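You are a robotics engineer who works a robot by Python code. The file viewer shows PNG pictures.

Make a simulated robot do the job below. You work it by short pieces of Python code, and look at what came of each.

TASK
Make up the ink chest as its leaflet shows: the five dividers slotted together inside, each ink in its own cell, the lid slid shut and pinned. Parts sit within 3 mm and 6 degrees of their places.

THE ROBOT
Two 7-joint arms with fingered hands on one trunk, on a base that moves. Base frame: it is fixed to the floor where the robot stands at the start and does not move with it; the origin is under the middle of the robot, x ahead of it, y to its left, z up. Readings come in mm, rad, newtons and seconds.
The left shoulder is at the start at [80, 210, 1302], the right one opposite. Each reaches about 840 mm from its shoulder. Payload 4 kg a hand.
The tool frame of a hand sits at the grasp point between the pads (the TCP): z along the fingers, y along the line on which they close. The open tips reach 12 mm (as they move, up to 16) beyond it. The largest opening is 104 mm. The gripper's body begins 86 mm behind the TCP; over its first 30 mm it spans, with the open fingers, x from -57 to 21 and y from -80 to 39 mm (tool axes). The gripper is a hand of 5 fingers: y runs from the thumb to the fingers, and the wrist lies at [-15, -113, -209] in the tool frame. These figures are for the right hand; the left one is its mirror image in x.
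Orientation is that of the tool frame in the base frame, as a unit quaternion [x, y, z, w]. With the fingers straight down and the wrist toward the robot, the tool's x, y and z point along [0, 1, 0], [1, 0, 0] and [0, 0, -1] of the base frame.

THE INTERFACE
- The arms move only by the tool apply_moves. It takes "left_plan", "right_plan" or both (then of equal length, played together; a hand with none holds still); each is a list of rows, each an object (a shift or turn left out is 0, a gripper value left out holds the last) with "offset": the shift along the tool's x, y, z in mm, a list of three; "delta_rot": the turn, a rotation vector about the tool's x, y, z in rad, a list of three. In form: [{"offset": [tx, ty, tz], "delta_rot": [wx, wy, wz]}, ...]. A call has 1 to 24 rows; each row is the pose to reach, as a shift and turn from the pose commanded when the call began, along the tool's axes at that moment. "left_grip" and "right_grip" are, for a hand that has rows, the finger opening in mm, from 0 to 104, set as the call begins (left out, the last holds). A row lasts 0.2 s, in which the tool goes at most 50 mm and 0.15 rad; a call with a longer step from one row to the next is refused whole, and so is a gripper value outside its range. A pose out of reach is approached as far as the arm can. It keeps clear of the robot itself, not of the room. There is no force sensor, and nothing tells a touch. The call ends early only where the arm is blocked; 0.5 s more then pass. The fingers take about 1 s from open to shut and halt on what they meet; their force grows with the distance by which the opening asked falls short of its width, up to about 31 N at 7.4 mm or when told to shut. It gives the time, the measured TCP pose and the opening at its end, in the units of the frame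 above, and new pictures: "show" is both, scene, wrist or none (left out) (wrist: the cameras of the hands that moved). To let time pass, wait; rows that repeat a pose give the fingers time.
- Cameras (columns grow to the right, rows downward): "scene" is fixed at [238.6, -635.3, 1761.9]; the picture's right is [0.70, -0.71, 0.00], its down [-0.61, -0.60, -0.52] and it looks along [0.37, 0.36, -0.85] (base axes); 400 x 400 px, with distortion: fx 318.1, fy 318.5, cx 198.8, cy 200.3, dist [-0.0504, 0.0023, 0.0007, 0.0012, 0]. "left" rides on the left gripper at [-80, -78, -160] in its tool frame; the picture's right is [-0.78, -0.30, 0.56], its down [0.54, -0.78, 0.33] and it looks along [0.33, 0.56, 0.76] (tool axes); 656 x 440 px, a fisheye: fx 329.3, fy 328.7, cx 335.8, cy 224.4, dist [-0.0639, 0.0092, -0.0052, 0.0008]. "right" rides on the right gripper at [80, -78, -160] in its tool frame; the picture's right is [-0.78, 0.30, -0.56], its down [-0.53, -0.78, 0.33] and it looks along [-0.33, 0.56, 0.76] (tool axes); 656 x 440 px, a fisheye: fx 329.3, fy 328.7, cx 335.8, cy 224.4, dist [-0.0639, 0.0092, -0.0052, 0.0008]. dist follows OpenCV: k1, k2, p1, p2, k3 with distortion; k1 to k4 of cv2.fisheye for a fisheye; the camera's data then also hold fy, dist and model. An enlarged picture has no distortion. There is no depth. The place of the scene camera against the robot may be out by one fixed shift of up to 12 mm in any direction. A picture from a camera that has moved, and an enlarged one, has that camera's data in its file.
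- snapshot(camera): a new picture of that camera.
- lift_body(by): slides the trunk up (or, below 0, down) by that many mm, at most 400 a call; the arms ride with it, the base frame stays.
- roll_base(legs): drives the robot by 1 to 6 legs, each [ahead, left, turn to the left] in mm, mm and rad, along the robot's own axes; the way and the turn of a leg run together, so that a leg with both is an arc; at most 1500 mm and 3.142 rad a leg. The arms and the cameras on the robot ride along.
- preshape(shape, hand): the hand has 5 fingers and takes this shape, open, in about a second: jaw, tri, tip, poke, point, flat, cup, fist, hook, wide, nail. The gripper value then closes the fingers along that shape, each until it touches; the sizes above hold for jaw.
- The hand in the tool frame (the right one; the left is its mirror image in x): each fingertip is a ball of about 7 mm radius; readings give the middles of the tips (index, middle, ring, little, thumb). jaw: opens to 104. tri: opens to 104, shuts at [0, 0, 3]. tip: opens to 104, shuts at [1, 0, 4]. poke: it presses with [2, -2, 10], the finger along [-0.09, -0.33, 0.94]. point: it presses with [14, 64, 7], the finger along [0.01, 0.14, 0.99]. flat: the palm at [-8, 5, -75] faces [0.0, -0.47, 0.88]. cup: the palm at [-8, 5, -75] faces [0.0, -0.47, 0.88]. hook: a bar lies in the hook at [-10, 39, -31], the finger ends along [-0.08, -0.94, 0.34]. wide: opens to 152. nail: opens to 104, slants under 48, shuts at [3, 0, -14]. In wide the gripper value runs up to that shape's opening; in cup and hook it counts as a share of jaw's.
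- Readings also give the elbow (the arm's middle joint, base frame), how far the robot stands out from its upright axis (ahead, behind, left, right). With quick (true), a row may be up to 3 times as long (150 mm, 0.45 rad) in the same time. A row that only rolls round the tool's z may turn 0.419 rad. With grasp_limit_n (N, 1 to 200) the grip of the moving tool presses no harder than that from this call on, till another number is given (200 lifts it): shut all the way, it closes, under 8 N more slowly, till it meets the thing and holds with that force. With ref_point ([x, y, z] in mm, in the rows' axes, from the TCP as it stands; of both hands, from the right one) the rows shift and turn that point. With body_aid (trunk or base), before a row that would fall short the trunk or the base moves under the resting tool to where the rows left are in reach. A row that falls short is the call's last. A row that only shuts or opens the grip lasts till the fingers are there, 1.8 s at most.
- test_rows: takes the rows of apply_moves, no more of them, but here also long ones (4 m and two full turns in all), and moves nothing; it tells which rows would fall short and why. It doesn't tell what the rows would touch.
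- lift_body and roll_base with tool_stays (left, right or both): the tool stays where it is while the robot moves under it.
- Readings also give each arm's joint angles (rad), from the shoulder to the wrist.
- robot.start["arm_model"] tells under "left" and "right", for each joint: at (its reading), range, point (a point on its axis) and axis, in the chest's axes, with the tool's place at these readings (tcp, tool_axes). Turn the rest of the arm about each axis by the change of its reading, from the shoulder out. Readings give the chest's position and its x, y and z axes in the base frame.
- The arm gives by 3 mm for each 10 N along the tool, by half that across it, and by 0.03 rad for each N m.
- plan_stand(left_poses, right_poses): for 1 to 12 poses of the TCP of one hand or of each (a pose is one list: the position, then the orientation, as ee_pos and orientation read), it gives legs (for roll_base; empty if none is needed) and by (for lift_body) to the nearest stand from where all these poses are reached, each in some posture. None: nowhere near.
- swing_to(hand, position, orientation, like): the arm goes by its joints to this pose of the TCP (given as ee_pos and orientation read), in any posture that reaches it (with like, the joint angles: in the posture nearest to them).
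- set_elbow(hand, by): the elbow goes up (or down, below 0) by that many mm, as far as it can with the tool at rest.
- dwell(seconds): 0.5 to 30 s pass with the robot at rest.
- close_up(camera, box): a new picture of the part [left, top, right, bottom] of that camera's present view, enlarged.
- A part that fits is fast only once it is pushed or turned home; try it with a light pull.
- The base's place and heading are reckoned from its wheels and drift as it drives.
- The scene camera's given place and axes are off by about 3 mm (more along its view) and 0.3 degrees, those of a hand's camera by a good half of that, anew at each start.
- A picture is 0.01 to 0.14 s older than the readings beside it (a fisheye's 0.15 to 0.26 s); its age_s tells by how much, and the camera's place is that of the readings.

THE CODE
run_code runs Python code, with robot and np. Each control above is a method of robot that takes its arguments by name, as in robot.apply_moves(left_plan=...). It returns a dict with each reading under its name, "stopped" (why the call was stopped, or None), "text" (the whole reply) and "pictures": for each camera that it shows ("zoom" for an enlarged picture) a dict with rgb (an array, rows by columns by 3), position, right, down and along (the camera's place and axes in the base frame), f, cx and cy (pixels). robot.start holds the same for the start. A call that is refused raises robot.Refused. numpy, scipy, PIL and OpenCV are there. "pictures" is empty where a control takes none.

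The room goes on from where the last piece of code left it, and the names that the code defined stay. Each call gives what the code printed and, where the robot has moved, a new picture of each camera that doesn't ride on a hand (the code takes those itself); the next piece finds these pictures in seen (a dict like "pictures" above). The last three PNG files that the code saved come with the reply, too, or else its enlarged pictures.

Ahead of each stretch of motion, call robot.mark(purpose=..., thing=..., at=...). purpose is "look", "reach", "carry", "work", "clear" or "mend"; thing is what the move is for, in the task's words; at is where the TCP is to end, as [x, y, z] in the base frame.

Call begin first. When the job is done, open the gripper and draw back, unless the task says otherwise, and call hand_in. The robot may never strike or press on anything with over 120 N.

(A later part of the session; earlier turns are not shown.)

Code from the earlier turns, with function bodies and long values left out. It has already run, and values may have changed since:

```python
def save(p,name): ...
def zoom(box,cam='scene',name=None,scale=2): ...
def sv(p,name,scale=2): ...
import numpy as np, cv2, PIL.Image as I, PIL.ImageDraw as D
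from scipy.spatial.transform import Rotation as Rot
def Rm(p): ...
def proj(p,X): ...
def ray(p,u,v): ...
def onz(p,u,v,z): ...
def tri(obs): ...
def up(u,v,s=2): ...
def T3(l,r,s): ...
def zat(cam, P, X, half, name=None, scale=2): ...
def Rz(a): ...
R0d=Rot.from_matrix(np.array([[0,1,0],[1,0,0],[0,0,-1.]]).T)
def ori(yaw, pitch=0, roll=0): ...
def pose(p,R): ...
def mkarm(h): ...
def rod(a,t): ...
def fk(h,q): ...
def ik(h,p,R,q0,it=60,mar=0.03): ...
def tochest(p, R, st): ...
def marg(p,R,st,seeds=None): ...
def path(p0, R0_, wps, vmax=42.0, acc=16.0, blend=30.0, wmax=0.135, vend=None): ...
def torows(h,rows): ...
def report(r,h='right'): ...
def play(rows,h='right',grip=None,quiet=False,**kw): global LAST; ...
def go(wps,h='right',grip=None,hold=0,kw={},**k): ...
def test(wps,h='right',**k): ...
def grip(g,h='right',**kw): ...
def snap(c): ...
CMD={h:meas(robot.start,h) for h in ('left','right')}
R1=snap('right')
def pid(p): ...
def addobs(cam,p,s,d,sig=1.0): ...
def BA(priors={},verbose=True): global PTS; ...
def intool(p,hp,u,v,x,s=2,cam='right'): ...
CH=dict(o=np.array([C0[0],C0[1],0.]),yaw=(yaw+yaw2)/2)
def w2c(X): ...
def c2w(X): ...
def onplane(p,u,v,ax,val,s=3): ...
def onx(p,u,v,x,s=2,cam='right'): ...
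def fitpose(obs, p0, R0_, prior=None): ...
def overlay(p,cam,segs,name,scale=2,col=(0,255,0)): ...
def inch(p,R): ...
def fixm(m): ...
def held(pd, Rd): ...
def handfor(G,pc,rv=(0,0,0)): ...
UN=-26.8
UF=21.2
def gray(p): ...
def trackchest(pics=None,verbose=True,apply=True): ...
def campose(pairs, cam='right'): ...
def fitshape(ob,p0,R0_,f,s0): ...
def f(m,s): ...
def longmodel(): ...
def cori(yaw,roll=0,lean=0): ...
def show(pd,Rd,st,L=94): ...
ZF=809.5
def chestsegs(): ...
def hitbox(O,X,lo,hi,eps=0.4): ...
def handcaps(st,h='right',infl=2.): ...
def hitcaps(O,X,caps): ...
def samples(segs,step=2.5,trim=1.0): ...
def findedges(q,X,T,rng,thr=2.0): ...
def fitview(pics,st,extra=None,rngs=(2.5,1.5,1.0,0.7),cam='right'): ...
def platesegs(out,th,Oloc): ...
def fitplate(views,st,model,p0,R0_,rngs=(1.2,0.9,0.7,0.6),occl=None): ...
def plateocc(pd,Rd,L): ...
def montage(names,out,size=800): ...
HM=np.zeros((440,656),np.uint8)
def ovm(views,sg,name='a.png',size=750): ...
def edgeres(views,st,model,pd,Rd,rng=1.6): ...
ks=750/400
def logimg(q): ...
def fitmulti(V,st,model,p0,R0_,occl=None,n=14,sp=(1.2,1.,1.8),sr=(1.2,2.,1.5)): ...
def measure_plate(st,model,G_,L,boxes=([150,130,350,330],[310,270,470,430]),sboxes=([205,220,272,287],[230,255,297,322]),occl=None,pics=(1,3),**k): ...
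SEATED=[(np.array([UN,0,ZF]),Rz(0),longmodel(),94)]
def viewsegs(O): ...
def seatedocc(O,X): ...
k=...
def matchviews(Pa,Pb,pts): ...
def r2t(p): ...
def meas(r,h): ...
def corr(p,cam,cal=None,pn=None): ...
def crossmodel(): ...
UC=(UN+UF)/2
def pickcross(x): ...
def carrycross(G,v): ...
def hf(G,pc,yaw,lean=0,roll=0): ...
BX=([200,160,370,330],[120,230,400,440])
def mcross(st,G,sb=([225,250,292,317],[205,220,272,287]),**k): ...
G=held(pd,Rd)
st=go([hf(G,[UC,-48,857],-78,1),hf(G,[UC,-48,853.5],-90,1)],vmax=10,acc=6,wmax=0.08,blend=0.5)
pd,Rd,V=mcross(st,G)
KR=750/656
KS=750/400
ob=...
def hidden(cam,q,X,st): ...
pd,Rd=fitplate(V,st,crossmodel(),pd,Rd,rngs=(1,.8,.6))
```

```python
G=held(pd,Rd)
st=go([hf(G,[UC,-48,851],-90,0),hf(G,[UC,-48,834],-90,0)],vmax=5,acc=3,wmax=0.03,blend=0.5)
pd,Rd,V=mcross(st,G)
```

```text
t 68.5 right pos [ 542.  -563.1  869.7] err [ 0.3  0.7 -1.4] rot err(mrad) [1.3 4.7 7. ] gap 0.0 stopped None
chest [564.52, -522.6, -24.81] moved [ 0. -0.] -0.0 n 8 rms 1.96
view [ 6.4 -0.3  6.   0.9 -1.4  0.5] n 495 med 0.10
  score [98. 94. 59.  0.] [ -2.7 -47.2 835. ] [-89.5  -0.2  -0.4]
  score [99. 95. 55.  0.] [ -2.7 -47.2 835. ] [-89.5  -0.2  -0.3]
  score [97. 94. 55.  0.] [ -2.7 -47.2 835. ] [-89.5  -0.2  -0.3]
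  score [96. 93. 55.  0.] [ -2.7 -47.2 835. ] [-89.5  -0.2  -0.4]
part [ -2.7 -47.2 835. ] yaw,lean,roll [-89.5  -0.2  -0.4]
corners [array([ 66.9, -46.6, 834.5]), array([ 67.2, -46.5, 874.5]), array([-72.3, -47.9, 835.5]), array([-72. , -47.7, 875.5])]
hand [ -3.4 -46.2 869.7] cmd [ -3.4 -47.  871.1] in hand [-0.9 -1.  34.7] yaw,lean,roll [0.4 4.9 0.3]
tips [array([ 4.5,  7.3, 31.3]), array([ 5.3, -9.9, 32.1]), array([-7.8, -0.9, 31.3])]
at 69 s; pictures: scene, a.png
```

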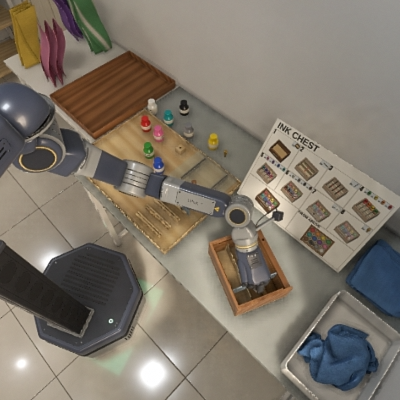

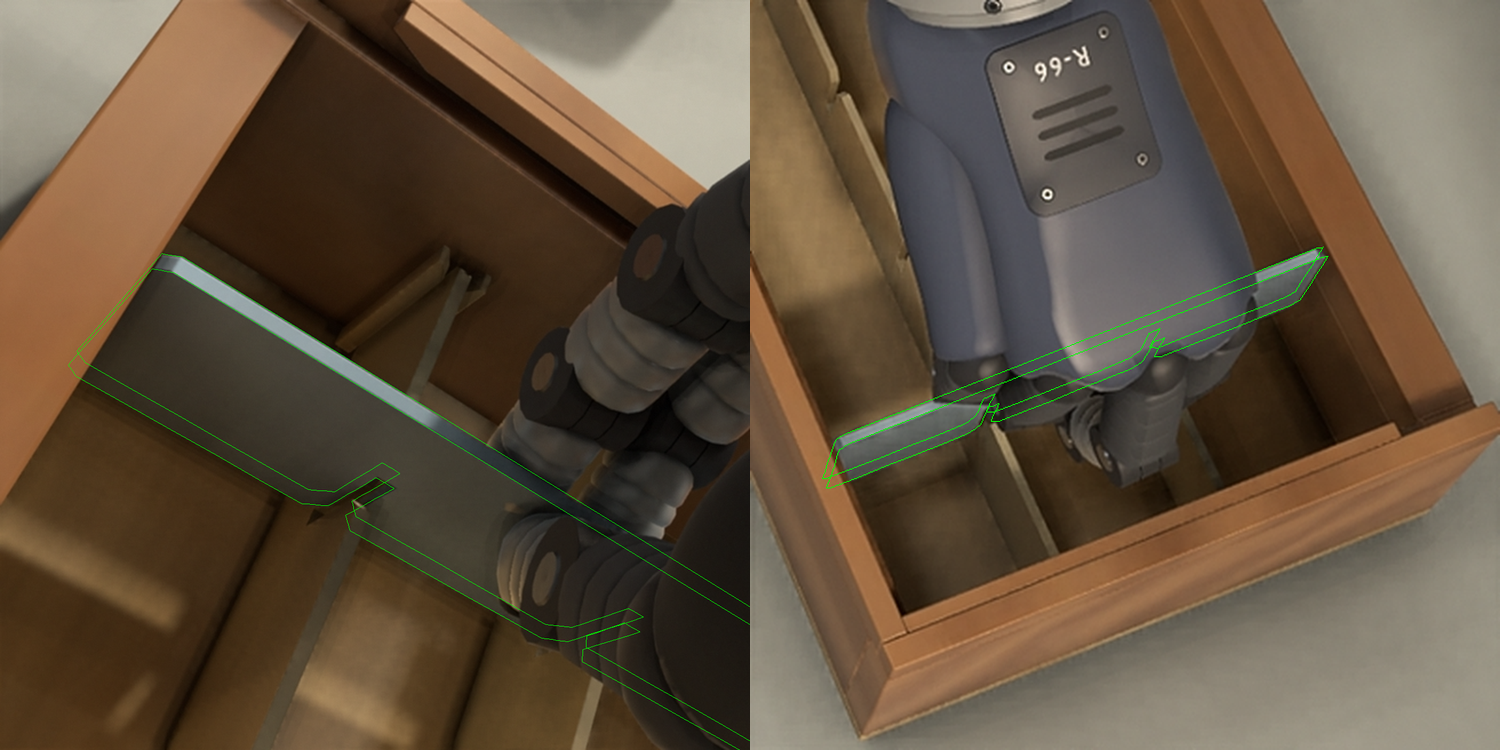

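```python
G=held(pd,Rd)
st=go([hf(G,[UC,-47.6,808.5],-90,0)],vmax=6,acc=4,wmax=0.03)
pd,Rd,V=mcross(st,G,n=6)
```

```text
t 70.2 right pos [ 542.4 -564.7  844.1] err [ 1.2 -0.6 -0.5] rot err(mrad) [3.6 3.4 6. ] gap 0.0 stopped None
chest [564.57, -522.53, -24.79] moved [0.  0.1] 0.02 n 7 rms 0.14
view [-7.2  2.4  0.6  0.4  2.8 -0.4] n 465 med 0.12
  score [85. 89. 45.  4.] [ -3.2 -48.5 808.9] [-90.2  -0.3  -0.1]
  score [82. 86. 35.  5.] [ -3.1 -49.7 806.9] [-89.2  -0.3   1.8]
  score [77. 80. 33.  1.] [ -4.2 -49.2 807.5] [-91.2   0.2  -2. ]
  score [57. 59. 45.  2.] [ -3.9 -49.8 806.3] [-88.7   3.6   2.6]
part [ -3.2 -48.5 808.9] yaw,lean,roll [-90.2  -0.3  -0.1]
corners [array([ 66.4, -48.8, 808.8]), array([ 66.5, -48.6, 848.8]), array([-72.8, -48.2, 809. ]), array([-72.7, -48. , 849. ])]
hand [ -2.4 -47.6 844.1] cmd [ -3.8 -47.5 844.6] in hand [-0.8  0.7 35.2] yaw,lean,roll [0.2 4.5 0.2]
tips [array([ 4.6,  8.9, 31.8]), array([ 5.4, -8.3, 32.6]), array([-7.6,  0.8, 31.9])]
at 70 s; pictures: scene, a.png
```

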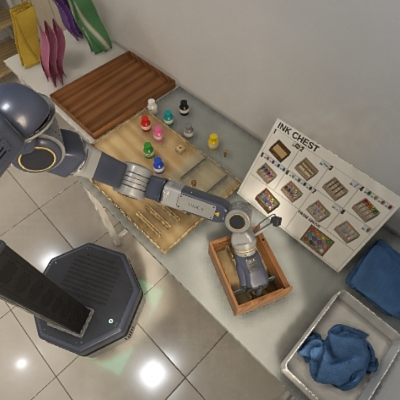

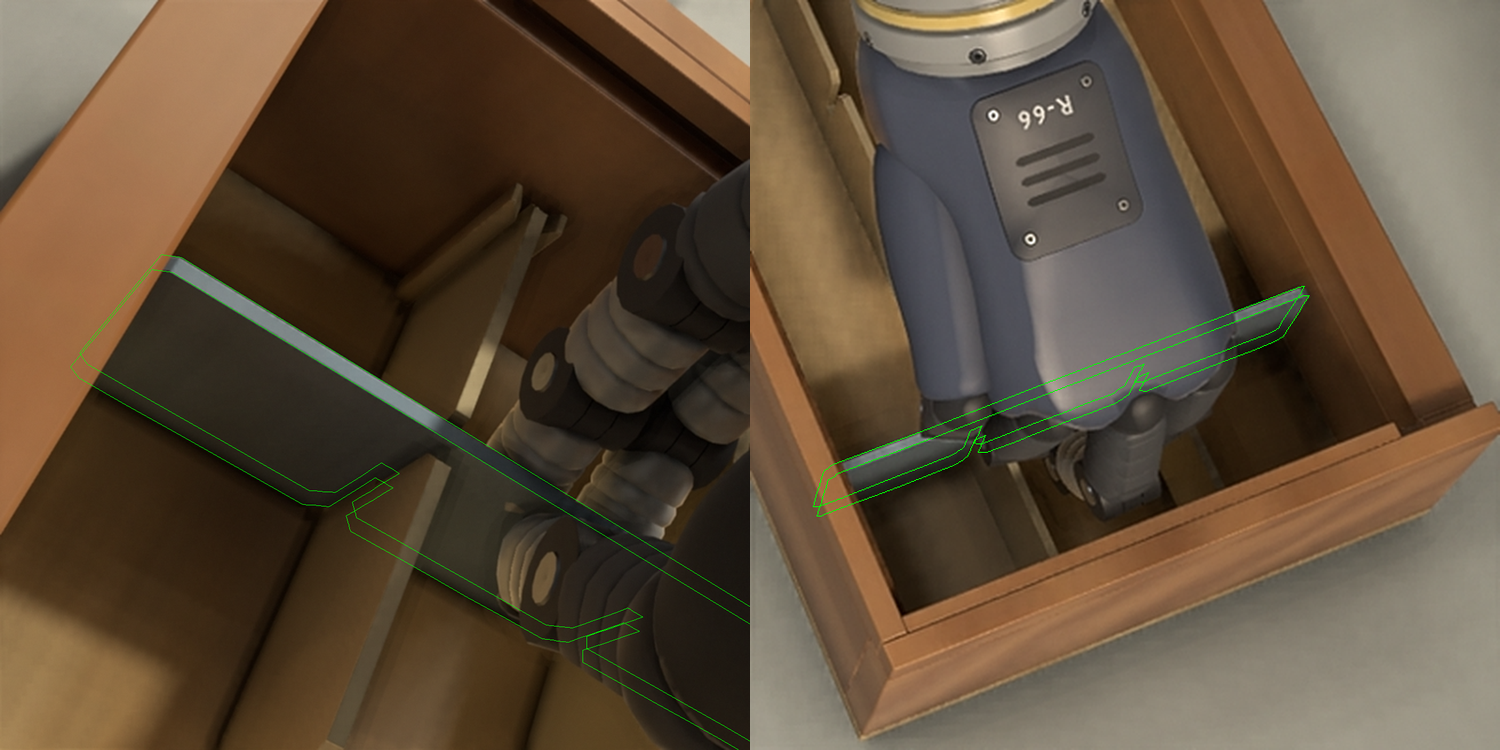

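```python
def leave(thing,g=8):
    p0,R0_=CMD['right']; robot.mark(purpose='clear',thing=thing,at=(p0+[0,0,80]).tolist())
    play([(p0,R0_)]*2,grip=g,quiet=True)
def fetchcross(x):
    p0,R0_=CMD['right']; robot.mark(purpose='reach',thing='cross divider',at=[x,-182.4,843.5])
    rows=path(p0,R0_,[(p0+[0,0,85],R0_),([x,-182.4,925],ori(0)),([x,-182.4,862],ori(0))],blend=[25,35],acc=14)
    r=play(rows,grip=12); e=meas(r,'right')[0]-CMD['right'][0]
    r=go([(np.array([x,-182.4,843.5])-0.6*e*[1,1,0],ori(0))],vmax=14,acc=10)
    r=play([CMD['right']],'right',0,grasp_limit_n=18); print(r['right_fingertips'])
    return np.array([-0.5,0,35.5]),Rot.from_euler('y',-4.5,degrees=True)*Rot.from_euler('z',1,degrees=True)*R0d
leave('first cross divider'); SEATED.append((np.array([UC,-48,ZF]),Rz(-90),crossmodel(),69.6))
G=fetchcross(585.5)
st=carrycross(G,0)
pd,Rd,V=mcross(st,G,sb=([220,240,287,307],[230,255,297,322]),sp=(1.5,1.5,2),sr=(1.5,2,2),n=24)
```

```text
t 76.7 right pos [ 584.7 -182.9  861.4] err [-0.8 -0.5 -0.6] rot err(mrad) [0.  2.8 2.8] gap 12.6 stopped None
t 77.7 right pos [ 586.6 -181.5  841.9] err [ 0.6  0.6 -1.6] rot err(mrad) [0.  2.8 0. ] gap 12.6 stopped None
t 79.2 right pos [ 587.  -181.3  842.1] err [ 1.   0.8 -1.4] rot err(mrad) [0.  2.8 2.8] gap 0.0 stopped None
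[[7.8, 4.9, 3.3], [-6.9, 5.0, 4.1], [-24.9, -7.3, -60.7], [-36.4, -6.9, -67.4], [0.3, -7.3, 1.7]]
every row is in reach
right fingertips at the last pose, as now bent (base frame): [[571.0, -529.0, 888.0], [556.0, -528.0, 888.0], [538.0, -511.0, 952.0], [527.0, -510.0, 958.0], [563.0, -516.0, 890.0]]
t 83.5 right pos [ 562.4 -522.4  893.5] err [ 0.4 -1.5  0. ] rot err(mrad) [ 2.5 -0.7 -0.7] gap 0.0 stopped None
chest [566.74, -523.0, -24.68] moved [2.2 0.5] 0.11 n 7 rms 0.05
view [-5.5 -2.6  0.6  0.7  2.  -0.3] n 857 med 0.17
  score [55. 60. 74. 45.] [  2.4   2.3 858.8] [-72.6   1.5   8.8]
  score [40. 46. 55. 43.] [  1.6   2.2 857.8] [-71.8   5.    6.7]
  score [15. 20. 61. 49.] [ -4.    0.7 856.4] [-69.9   1.6  -8.7]
  score [16. 23. 56. 49.] [ -4.6   1.4 853. ] [-69.5   1.6  -9.1]
part [  2.4   2.3 858.8] yaw,lean,roll [-72.6   1.5   8.8]
corners [array([ 68.1,  22.7, 869.4]), array([ 62.6,  19.8, 908.9]), array([-63.3, -18. , 848.2]), array([-68.9, -20.9, 887.7])]
hand [ -4.2  -1.3 893.5] cmd [ -5.2  -0.  893.5] in hand [ 0.5 -1.9 35.5] yaw,lean,roll [-5.4  5.9  8.4]
tips [array([ 5. ,  5.8, 31.4]), array([ 5.7, -8.2, 33.2]), array([-6.3, -1.5, 32.8])]
at 84 s; pictures: scene, a.png
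```

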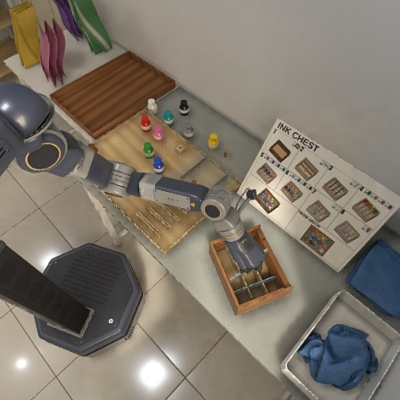

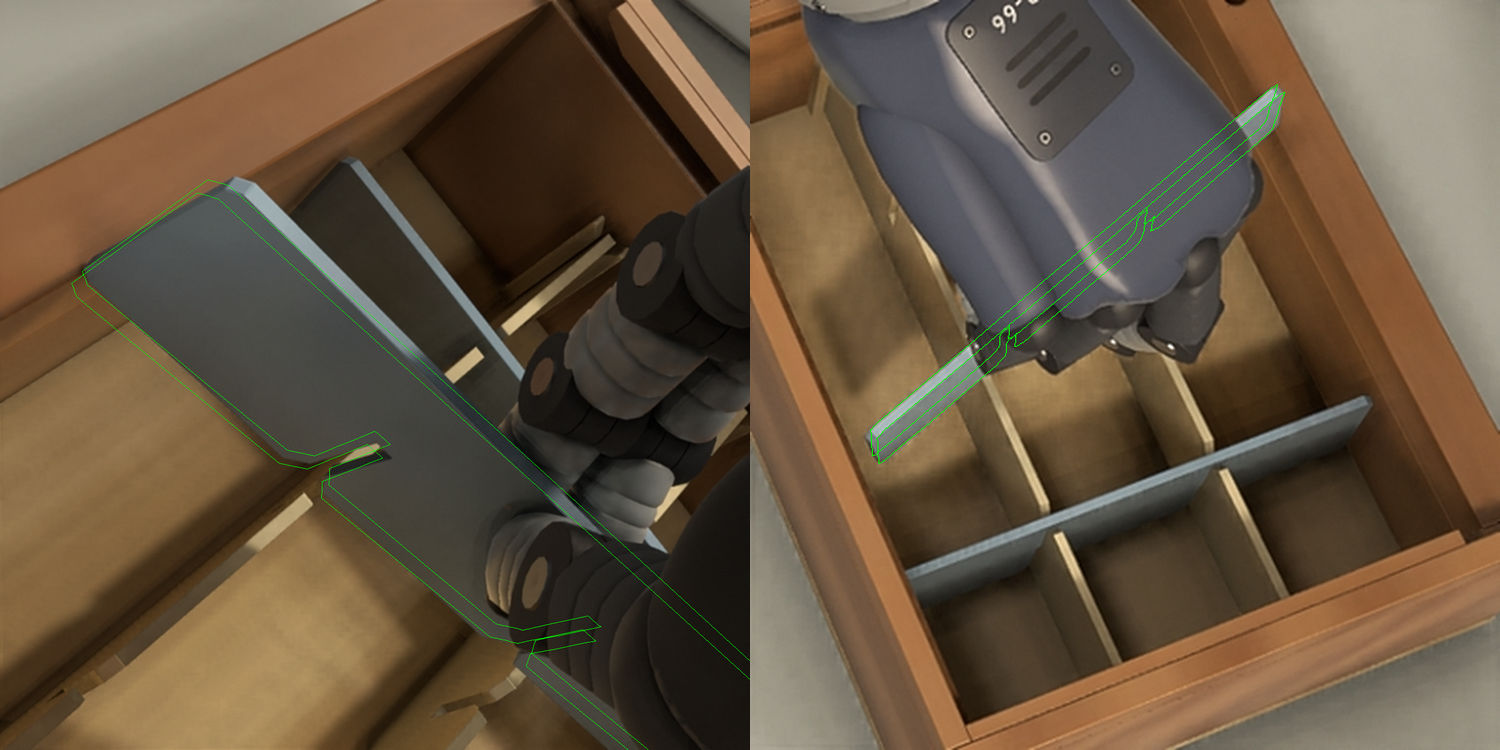

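```python
ob=[('right',V[0][1],KR,m,*uv) for m,uv in [((-1.3,69.6,38),(222,188)),((-1.3,67.4,40),(242,194)),((1.3,67.4,40),(253,180)),((-1.3,68.6,1),(83,274)),((-1.3,22.4,20),(391,459))]]
ob+=[('scene',V[2][1],KS,m,uv[0]-750,uv[1]) for m,uv in [((0,67.4,40),(1275,89)),((0,-67.4,40),(870,436)),((1.3,-68.6,1),(879,462)),((1.3,68.6,1),(1280,125))]]
pd,Rd=fitpose(ob,pd,Rd); show(pd,Rd,st,69.6)
pd,Rd=fitplate(V,st,crossmodel(),pd,Rd,rngs=(1,.8,.6)); show(pd,Rd,st,69.6); print(SCORE, st['right_fingertips'])
ovm([V[0],V[2]],[pd+Rd.apply(m) for m in crossmodel()],'a.png',750)
```

```text
res [0.1 0.3 0.3 0.1 0.5 0.7 2.  1.2 1.7]
part [  3.3   2.7 858.9] yaw,lean,roll [-73.2   1.1  12.1]
corners [array([ 68.6,  22.1, 873.5]), array([ 60.7,  18.9, 912.6]), array([-61.9, -16.7, 844.3]), array([-69.7, -19.8, 883.4])]
hand [ -4.2  -1.3 893.5] cmd [ -5.2  -0.  893.5] in hand [ 1.  -0.9 35.6] yaw,lean,roll [-6.1  5.4 11.7]
tips [array([ 5.3,  6.6, 31.1]), array([ 6.2, -7.2, 33.6]), array([-5.8, -0.7, 32.9])]
part [  3.3   2.5 858.4] yaw,lean,roll [-73.2   1.2  12.2]
corners [array([ 68.5,  21.9, 873.1]), array([ 60.6,  18.6, 912.2]), array([-61.8, -17. , 843.6]), array([-69.7, -20.2, 882.7])]
hand [ -4.2  -1.3 893.5] cmd [ -5.2  -0.  893.5] in hand [ 0.7 -0.7 36.1] yaw,lean,roll [-6.   5.5 11.8]
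tips [array([ 5. ,  6.8, 31.6]), array([ 5.9, -7. , 34.2]), array([-6.1, -0.4, 33.4])]
[124.2455657894615, 138.3007122138101, 95.04895337634866, 54.47871285429802] [[7.8, 4.9, 3.3], [-6.3, 4.3, 3.7], [-24.6, -5.3, -65.5], [-37.0, -6.0, -70.8], [1.5, -6.9, 1.9]]
at 84 s; pictures: a.png
```

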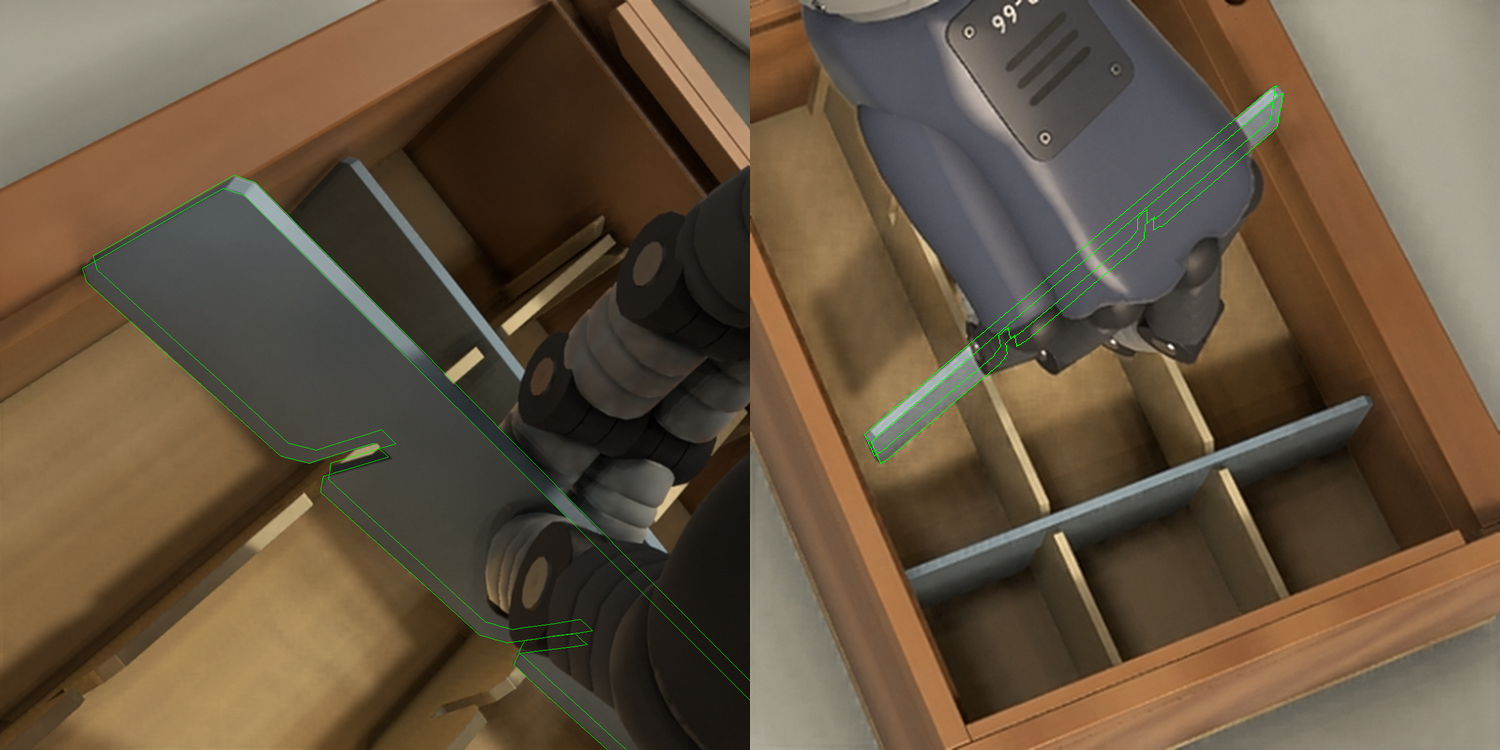

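```python
p0,R0_=CMD['right']; G=held(pd,Rd)
w=[(p0+[0,0,17],R0_),(c2w(w2c(p0)+[-1,0,17]),Rz(13)*R0_)]
robot.mark(purpose='mend',thing='second cross divider',at=w[-1][0].tolist())
st=go(w,vmax=10,acc=6,wmax=0.09,blend=2); print(st['right_fingertips'])
G=(G[0],G[1]); 
def softG(G,droll,dyaw):
    R=Rot.from_euler('z',dyaw,degrees=True)*Rot.from_euler('x',droll,degrees=True); return G[0],R.inv()*G[1]
pd,Rd,V=mcross(st,softG(G,-4,2),sb=([220,240,287,307],[230,255,297,322]),sp=(1.5,1.5,2),sr=(3,2,2),n=40)
```

```text
t 85.3 right pos [ 563.2 -521.7  908.9] err [ 2.1 -1.3 -1.6] rot err(mrad) [-1.8  0.2  0.9] gap 0.0 stopped None
[[9.5, 6.4, 4.0], [-5.9, 3.9, 2.7], [-24.6, -5.3, -65.5], [-37.0, -6.0, -70.8], [2.4, -6.6, 1.9]]
chest [566.73, -523.0, -24.68] moved [-0.  0.] 0.0 n 7 rms 0.05
view [-3.6 -3.5 -1.   0.3  2.6  1.7] n 817 med 0.14
  score [118. 133.  91.  78.] [ -1.4   1.8 872.5] [-62.1   1.6   4.5]
  score [123. 135.  79.  76.] [ -1.3   1.5 872.1] [-62.4   1.7   4.1]
  score [121. 128.  87.  76.] [ -1.4   1.8 872.5] [-62.1   1.6   4.4]
  score [124. 133.  78.  77.] [ -1.3   1.5 872.1] [-62.4   1.6   4.1]
part [ -1.4   1.8 872.5] yaw,lean,roll [-62.1   1.6   4.5]
corners [array([ 60. ,  34.2, 878. ]), array([ 57.8,  31.7, 917.8]), array([-62.7, -30.5, 867.1]), array([-65. , -33. , 906.9])]
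hand [ -3.8  -0.3 908.9] cmd [ -6.1  -0.  910.5] in hand [-0.3 -0.2 36.5] yaw,lean,roll [-8.   6.2  4. ]
tips [array([ 5.1,  9.8, 32.4]), array([ 4.7, -5.7, 34.7]), array([-6.9,  1. , 33.8])]
at 85 s; pictures: scene, a.png
```

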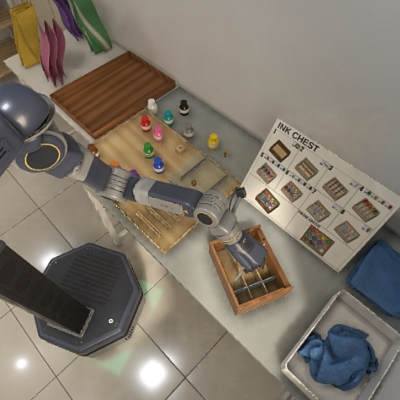

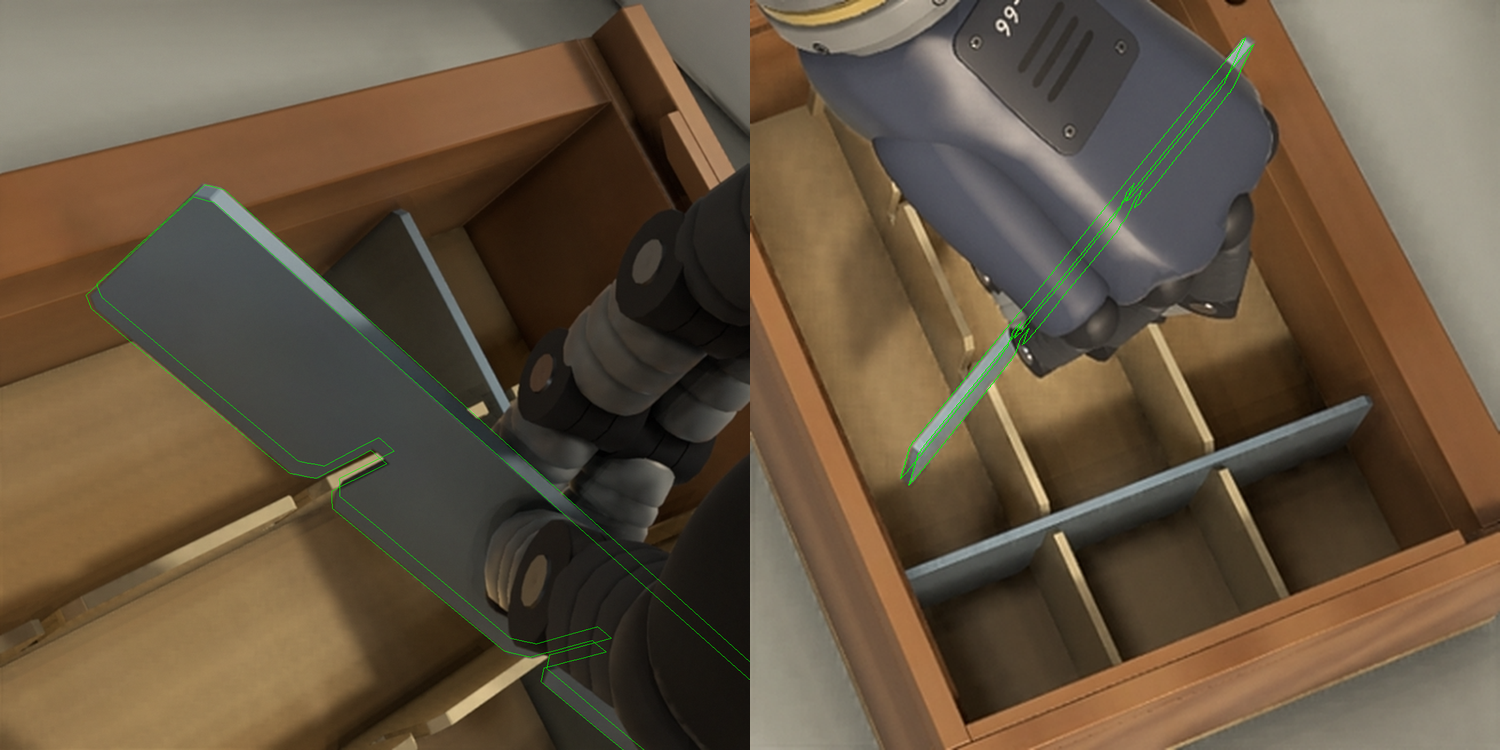

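```python
G=held(pd,Rd)
robot.mark(purpose='carry',thing='second cross divider',at=hf(G,[UC,0,809.5],-90)[0].tolist())
st=go([hf(G,[UC,0,859],-63,1),hf(G,[UC,0,855],-76,1)],vmax=10,acc=6,wmax=0.08,blend=1); print(st['right_fingertips'])
pd,Rd,V=mcross(st,G,sb=([220,240,287,307],[230,255,297,322]),n=24)
```

```text
t 87.6 right pos [ 563.8 -519.5  890.3] err [ 1.5  0.9 -2.9] rot err(mrad) [2.7 1.7 0.4] gap 0.0 stopped None
[[9.5, 6.4, 4.0], [-5.9, 3.9, 2.7], [-24.6, -5.3, -65.5], [-37.0, -6.0, -70.8], [2.4, -6.6, 1.9]]
chest [566.73, -522.99, -24.68] moved [-0.  0.] -0.0 n 7 rms 0.06
view [-7.4 -3.  -2.1 -0.6  2.2  0.4] n 823 med 0.16
  score [128. 152.  66.  47.] [ -3.2   2.4 854.3] [-75.8   1.3  -0.3]
  score [127. 152.  62.  45.] [ -3.2   2.4 854.2] [-75.8   1.3  -0.3]
  score [127. 144.  69.  45.] [ -3.2   2.4 854.2] [-75.8   1.4  -0.3]
  score [106. 121.  70.  43.] [ -3.2   2.3 854.2] [-75.9   1.4  -0.4]
part [ -3.2   2.4 854.3] yaw,lean,roll [-75.8   1.3  -0.3]
corners [array([ 64.3,  19.5, 853.9]), array([ 64.7,  18.6, 893.9]), array([-70.6, -14.7, 854.6]), array([-70.2, -15.6, 894.6])]
hand [ -4.1   1.9 890.3] cmd [ -5.1   0.5 893.2] in hand [-0.7 -1.2 36. ] yaw,lean,roll [-7.8  6.3  3.8]
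tips [array([ 4.8,  8.8, 31.9]), array([ 4.3, -6.7, 34.2]), array([-7.3,  0.1, 33.3])]
at 88 s; pictures: scene, a.png
```

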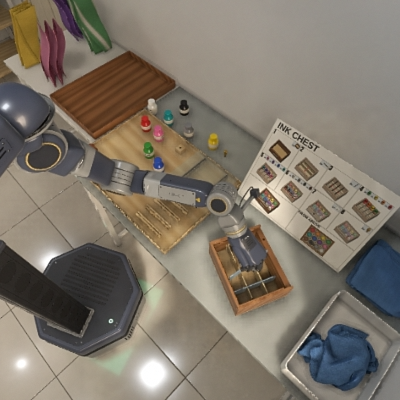

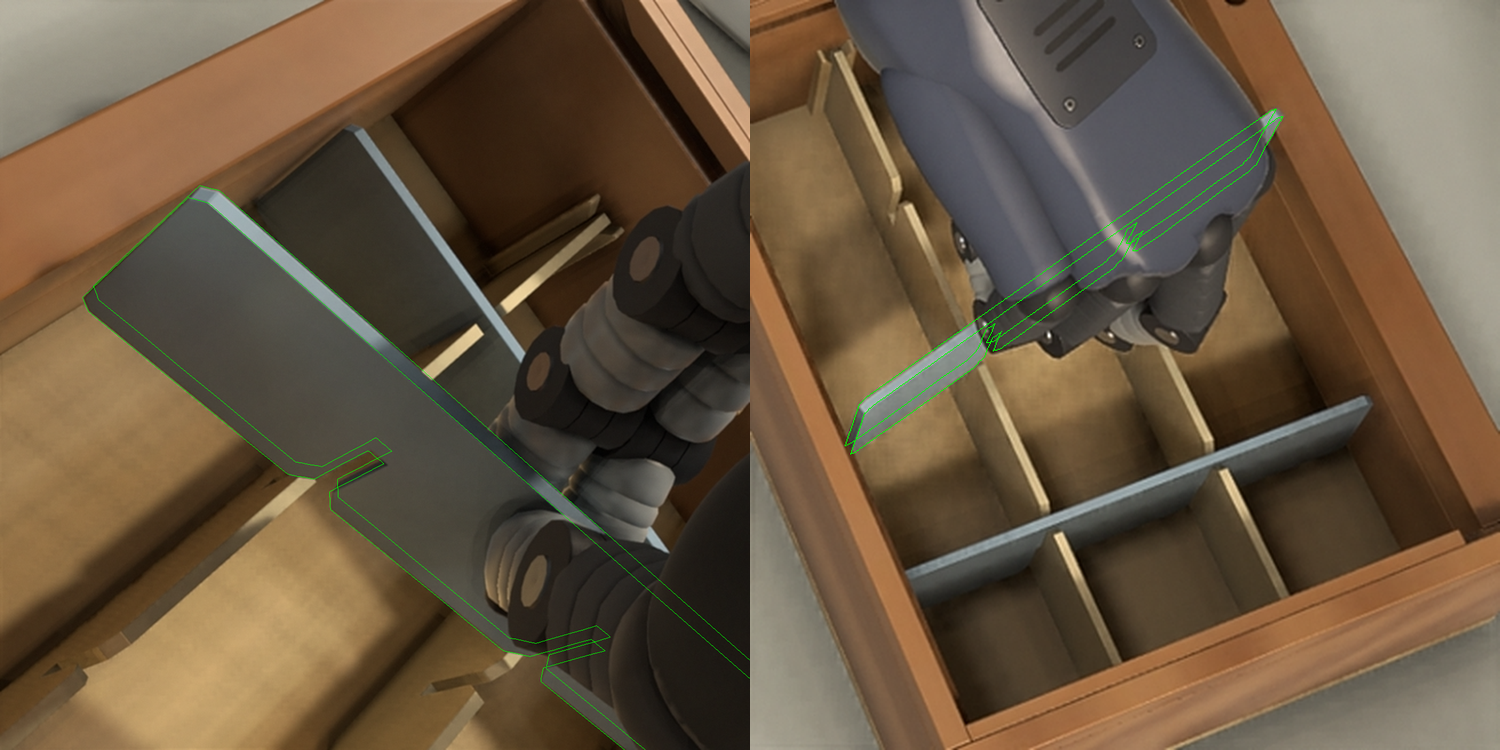

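```python
G=held(pd,Rd)
st=go([hf(G,[UC,0,853.5],-90,0.5)],vmax=10,acc=6,wmax=0.08)
pd,Rd,V=mcross(st,G,sb=([220,240,287,307],[230,255,297,322]),n=24)
```

```text
t 89.1 right pos [ 563.4 -520.6  891.7] err [ 1.8  0.9 -0.8] rot err(mrad) [ 5.8  1.1 -0.2] gap 0.0 stopped None
chest [566.74, -522.99, -24.68] moved [0. 0.] -0.0 n 7 rms 0.06
view [-12.9   1.1   1.6   0.8   2.7   0.5] n 770 med 0.11
  score [111. 128.  74.  51.] [ -2.4   0.  855.2] [-89.7   0.6  -0.6]
  score [112. 131.  69.  51.] [ -2.4   0.  855.2] [-89.7   0.6  -0.6]
  score [112. 132.  67.  49.] [ -2.4   0.  855.2] [-89.7   0.6  -0.6]
  score [111. 130.  70.  48.] [ -3.4  -0.1 855. ] [-89.8   0.7  -0.7]
part [ -2.4   0.  855.2] yaw,lean,roll [-89.7   0.6  -0.6]
corners [array([ 67.2,   0.4, 854.4]), array([ 67.7,  -0.1, 894.4]), array([-72. ,  -0.3, 855.9]), array([-71.5,  -0.8, 895.9])]
hand [ -4.    0.8 891.7] cmd [ -5.3  -0.8 892.5] in hand [-1.2 -2.1 36.5] yaw,lean,roll [-7.5  6.3  3.3]
tips [array([ 4.3,  8. , 32.5]), array([ 3.7, -7.5, 34.6]), array([-7.8, -0.7, 33.8])]
at 89 s; pictures: scene, a.png
```

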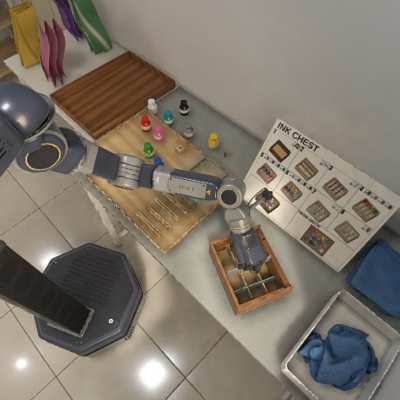

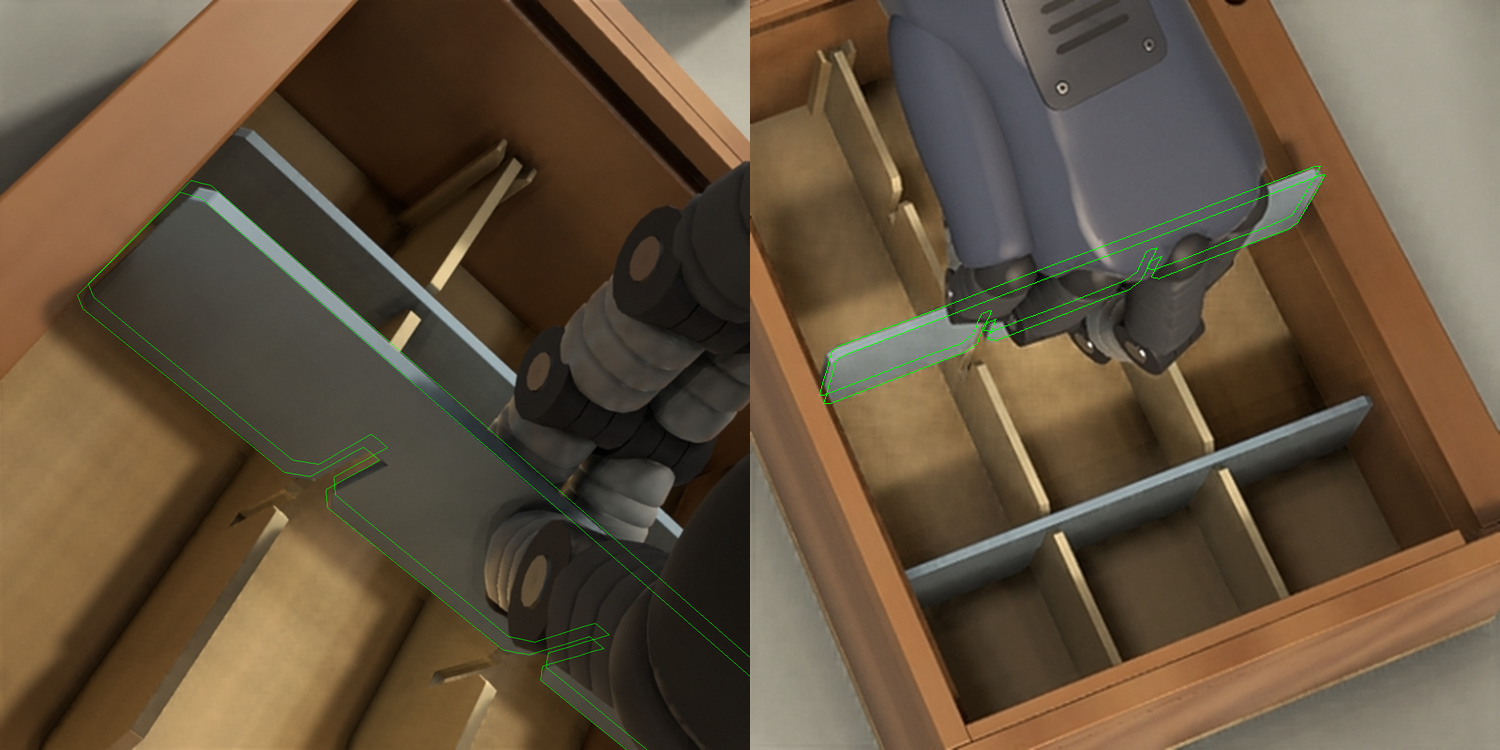

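```python
G=held(pd+Rz(CH['yaw']).apply([-0.7,0,0]),Rd)
st=go([hf(G,[UC,0,852],-90,0),hf(G,[UC,0,808.5],-90,0)],vmax=6,acc=3,wmax=0.03,blend=0.5)
pd,Rd,V=mcross(st,G,sb=([220,240,287,307],[230,255,297,322]),n=8)
```

```text
t 91.3 right pos [ 561.6 -520.6  844.8] err [-0.   0.4 -1. ] rot err(mrad) [4.1 6.6 3.4] gap 0.0 stopped None
chest [566.74, -522.99, -24.68] moved [-0.  0.] 0.0 n 7 rms 0.06
view [-8.9 -2.3  0.6  2.3  0.6 -1. ] n 570 med 0.08
  score [ 86. 103.  52.  42.] [  0.3  -1.  811. ] [-90.1  -0.2  -0.1]
  score [83. 81. 42. 38.] [ -3.1  -2.1 809.3] [-89.1  -0.3   1.4]
  score [88. 86. 32. 27.] [ -2.9  -2.1 809.3] [-89.2  -0.3   1.5]
  score [50. 60. 65. 57.] [ -2.9  -0.4 808.5] [-90.1  -0.2  -0.2]
part [  0.3  -1.  811. ] yaw,lean,roll [-90.1  -0.2  -0.1]
corners [array([ 69.9,  -1.1, 810.8]), array([ 70. ,  -1. , 850.8]), array([-69.3,  -0.9, 811.2]), array([-69.2,  -0.8, 851.2])]
hand [ -5.7   0.  844.8] cmd [ -5.5  -0.4 845.8] in hand [-0.9 -6.1 33.8] yaw,lean,roll [-7.8  6.3  3.3]
tips [array([ 4.6,  4. , 29.8]), array([  4. , -11.5,  31.9]), array([-7.5, -4.7, 31.1])]
at 91 s; pictures: scene, a.png
```

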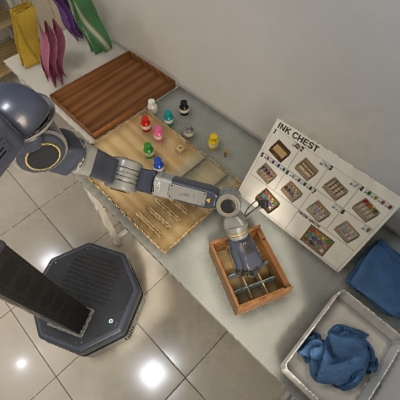

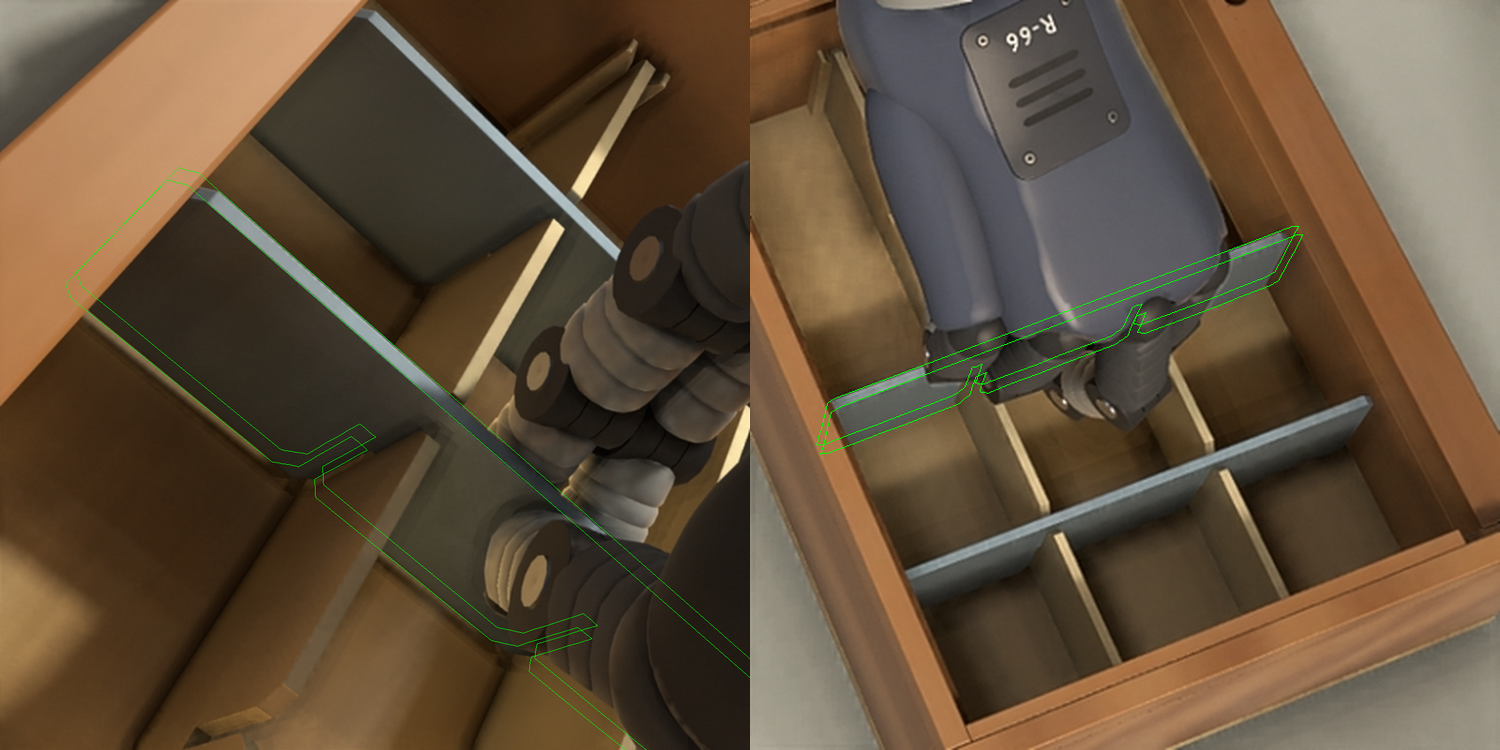

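```python
def fetchcross(x):
    p0,R0_=CMD['right']; robot.mark(purpose='reach',thing='third cross divider',at=[x,-182.4,843])
    rows=path(p0,R0_,[(p0+[0,0,85],R0_),([x,-182.4,925],ori(0)),([x,-182.4,866],ori(0))],blend=[25,35],acc=14)
    r=play(rows,grip=12)
    r=go([([x,-182.4,843.3],ori(0))],vmax=14,acc=10)
    r=play([CMD['right']],'right',0,grasp_limit_n=18); print(r['right_fingertips'])
    return np.array([-0.5,0,35.5]),Rot.from_euler('y',-5,degrees=True)*Rot.from_euler('z',2,degrees=True)*R0d
leave('second cross divider'); SEATED.append((np.array([UC,0,ZF]),Rz(-90),crossmodel(),69.6))
G=fetchcross(625.3)
trackchest(); Zb=zoom([205,225,300,320]); overlay(Zb,'scene',[c2w(p_+R_.apply(m)) for p_,R_,M_,L_ in SEATED for m in M_],'b.png',2)
e=hf(G,[UC,46,892],-62); p0,R0_=CMD['right']
robot.mark(purpose='carry',thing='third cross divider',at=hf(G,[UC,48,809.5],-90)[0].tolist())
st=go([(p0+[0,0,100],R0_),(e[0]+[0,0,18],e[1]),e],blend=[40,12],acc=12,vend=5); print(st['right_fingertips'])
pd,Rd,V=mcross(st,G,sb=([212,222,279,289],[230,255,297,322]),sp=(1.5,1.5,2),sr=(3,2,3),n=40)
```

```text
t 97.4 right pos [ 625.7 -182.6  867.8] err [ 0.4 -0.2  1.8] rot err(mrad) [ 1.4 -1.4  0. ] gap 11.3 stopped None
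t 98.4 right pos [ 626.8 -179.9  844.2] err [1.5 2.5 0.9] rot err(mrad) [ 2.8 -2.8  0. ] gap 11.3 stopped None
t 99.3 right pos [ 626.6 -180.   844.2] err [1.3 2.4 0.9] rot err(mrad) [0. 0. 0.] gap 0.4 stopped None
[[8.6, 5.7, 5.3], [-8.7, 7.1, 4.5], [-24.4, -7.4, -56.1], [-35.8, -8.7, -62.3], [0.0, -6.7, 3.0]]
chest [566.71, -522.99, -24.67] moved [-0. -0.] 0.01 n 12 rms 0.07
t 103.1 right pos [ 583.9 -477.6  925.7] err [ 0.6  1.9 -1.8] rot err(mrad) [-0.9  3.2  4.9] gap 0.4 stopped None
[[7.3, 6.4, 4.6], [-9.4, 6.6, 3.9], [-24.7, -3.8, -64.6], [-36.5, -6.0, -71.5], [-0.3, -4.8, 2.8]]
chest [566.72, -523.0, -24.68] moved [ 0. -0.] -0.01 n 9 rms 0.06
view [-5.  -0.2 -4.   2.1  1.7  0.9] n 834 med 0.13
  score [122. 121.  69.  30.] [ -3.1  43.8 889.9] [-59.9  -2.   -1.1]
  score [129. 132.  41.  16.] [ -3.1  44.2 891. ] [-59.9  -2.6  -0.8]
  score [129. 128.  33.  13.] [ -3.2  44.2 890.9] [-60.1  -2.6  -1.1]
  score [108. 107.  50.  15.] [ -3.3  45.1 892.8] [-59.7   0.4  -0.3]
part [ -3.1  43.8 889.9] yaw,lean,roll [-59.9  -2.   -1.1]
corners [array([ 57.1,  78.7, 888.6]), array([ 57.1,  80.2, 928.6]), array([-63.3,   8.9, 891.2]), array([-63.4,  10.5, 931.2])]
hand [ -3.3  48.4 925.7] cmd [ -3.1  46.4 927.5] in hand [-2.9  1.4 35.9] yaw,lean,roll [-0.2  3.1 -0.7]
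tips [array([ 3.7,  8.8, 31.8]), array([ 3.9, -7.9, 32.3]), array([-7.6,  1.2, 32.9])]
at 103 s; pictures: scene, b.png, a.png
```

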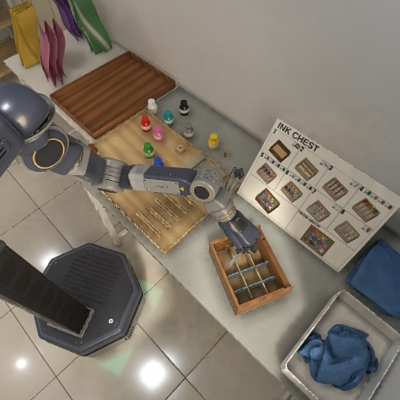

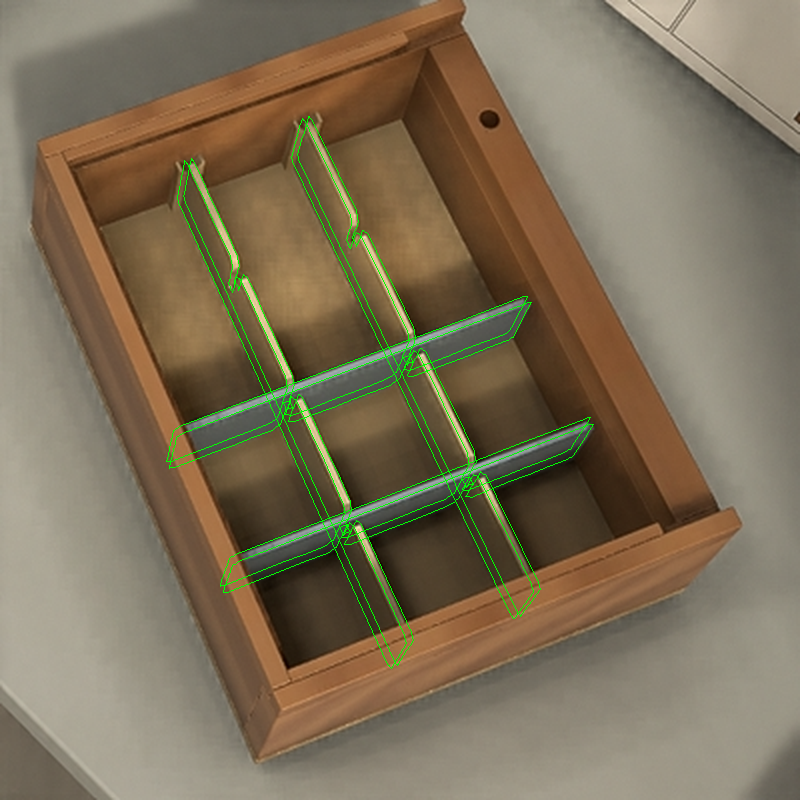

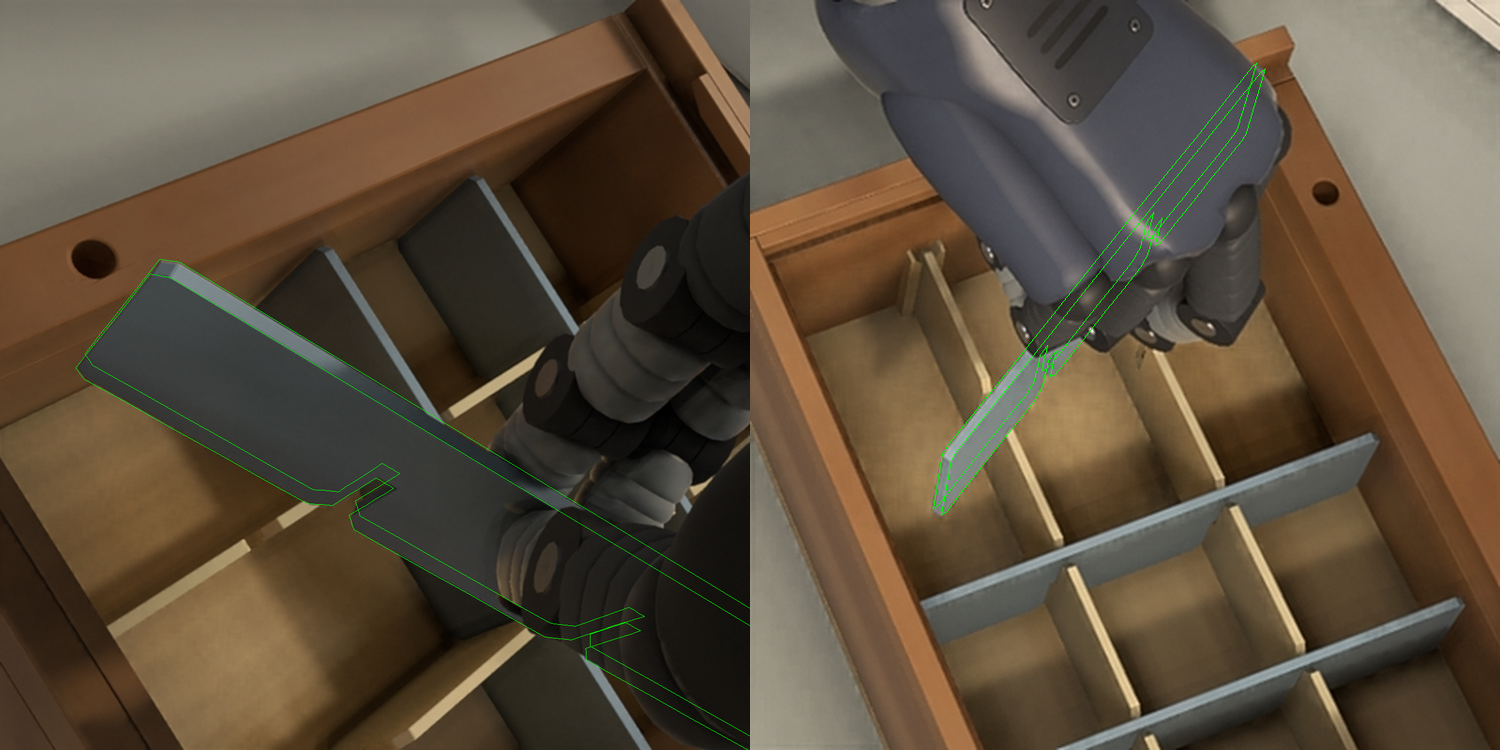

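```python
G=held(pd,Rd)
st=go([hf(G,[UC,47,863],-63,1),hf(G,[UC,48,855],-76,1)],vmax=14,acc=7,wmax=0.09,blend=2); print(st['right_fingertips'])
pd,Rd,V=mcross(st,G,sb=([212,222,279,289],[230,255,297,322]),n=24)
```

```text
t 104.9 right pos [ 585.4 -476.1  889.9] err [ 0.5  1.9 -2.8] rot err(mrad) [5.1 1.8 0.1] gap 0.4 stopped None
[[7.3, 6.4, 4.6], [-9.4, 6.6, 3.9], [-24.7, -3.8, -64.6], [-36.5, -6.0, -71.5], [-0.3, -4.8, 2.8]]
chest [566.72, -523.0, -24.68] moved [-0. -0.] -0.01 n 9 rms 0.06
view [-11.9   4.5  -4.6   1.8   3.6   0.3] n 790 med 0.16
  score [127. 124.  79.   5.] [ -2.2  48.9 853. ] [-76.3   1.3   0.1]
  score [127. 122.  80.   5.] [ -2.2  48.9 853. ] [-76.3   1.4   0.1]
  score [126. 122.  77.   5.] [ -2.2  48.9 853. ] [-76.3   1.3   0.1]
  score [124. 121.  78.   5.] [ -2.2  48.9 853. ] [-76.3   1.3   0.1]
part [ -2.2  48.9 853. ] yaw,lean,roll [-76.3   1.3   0.1]
corners [array([ 65.4,  65.4, 853.1]), array([ 65.6,  64.5, 893.1]), array([-69.8,  32.4, 852.9]), array([-69.6,  31.5, 892.9])]
hand [ -2.6  50.4 889.9] cmd [ -2.3  48.5 892.7] in hand [-2.4  0.  36.9] yaw,lean,roll [-0.2  3.1 -0.7]
tips [array([ 4.2,  7.4, 32.7]), array([ 4.4, -9.3, 33.2]), array([-7.1, -0.3, 33.8])]
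at 105 s; pictures: scene, a.png
```

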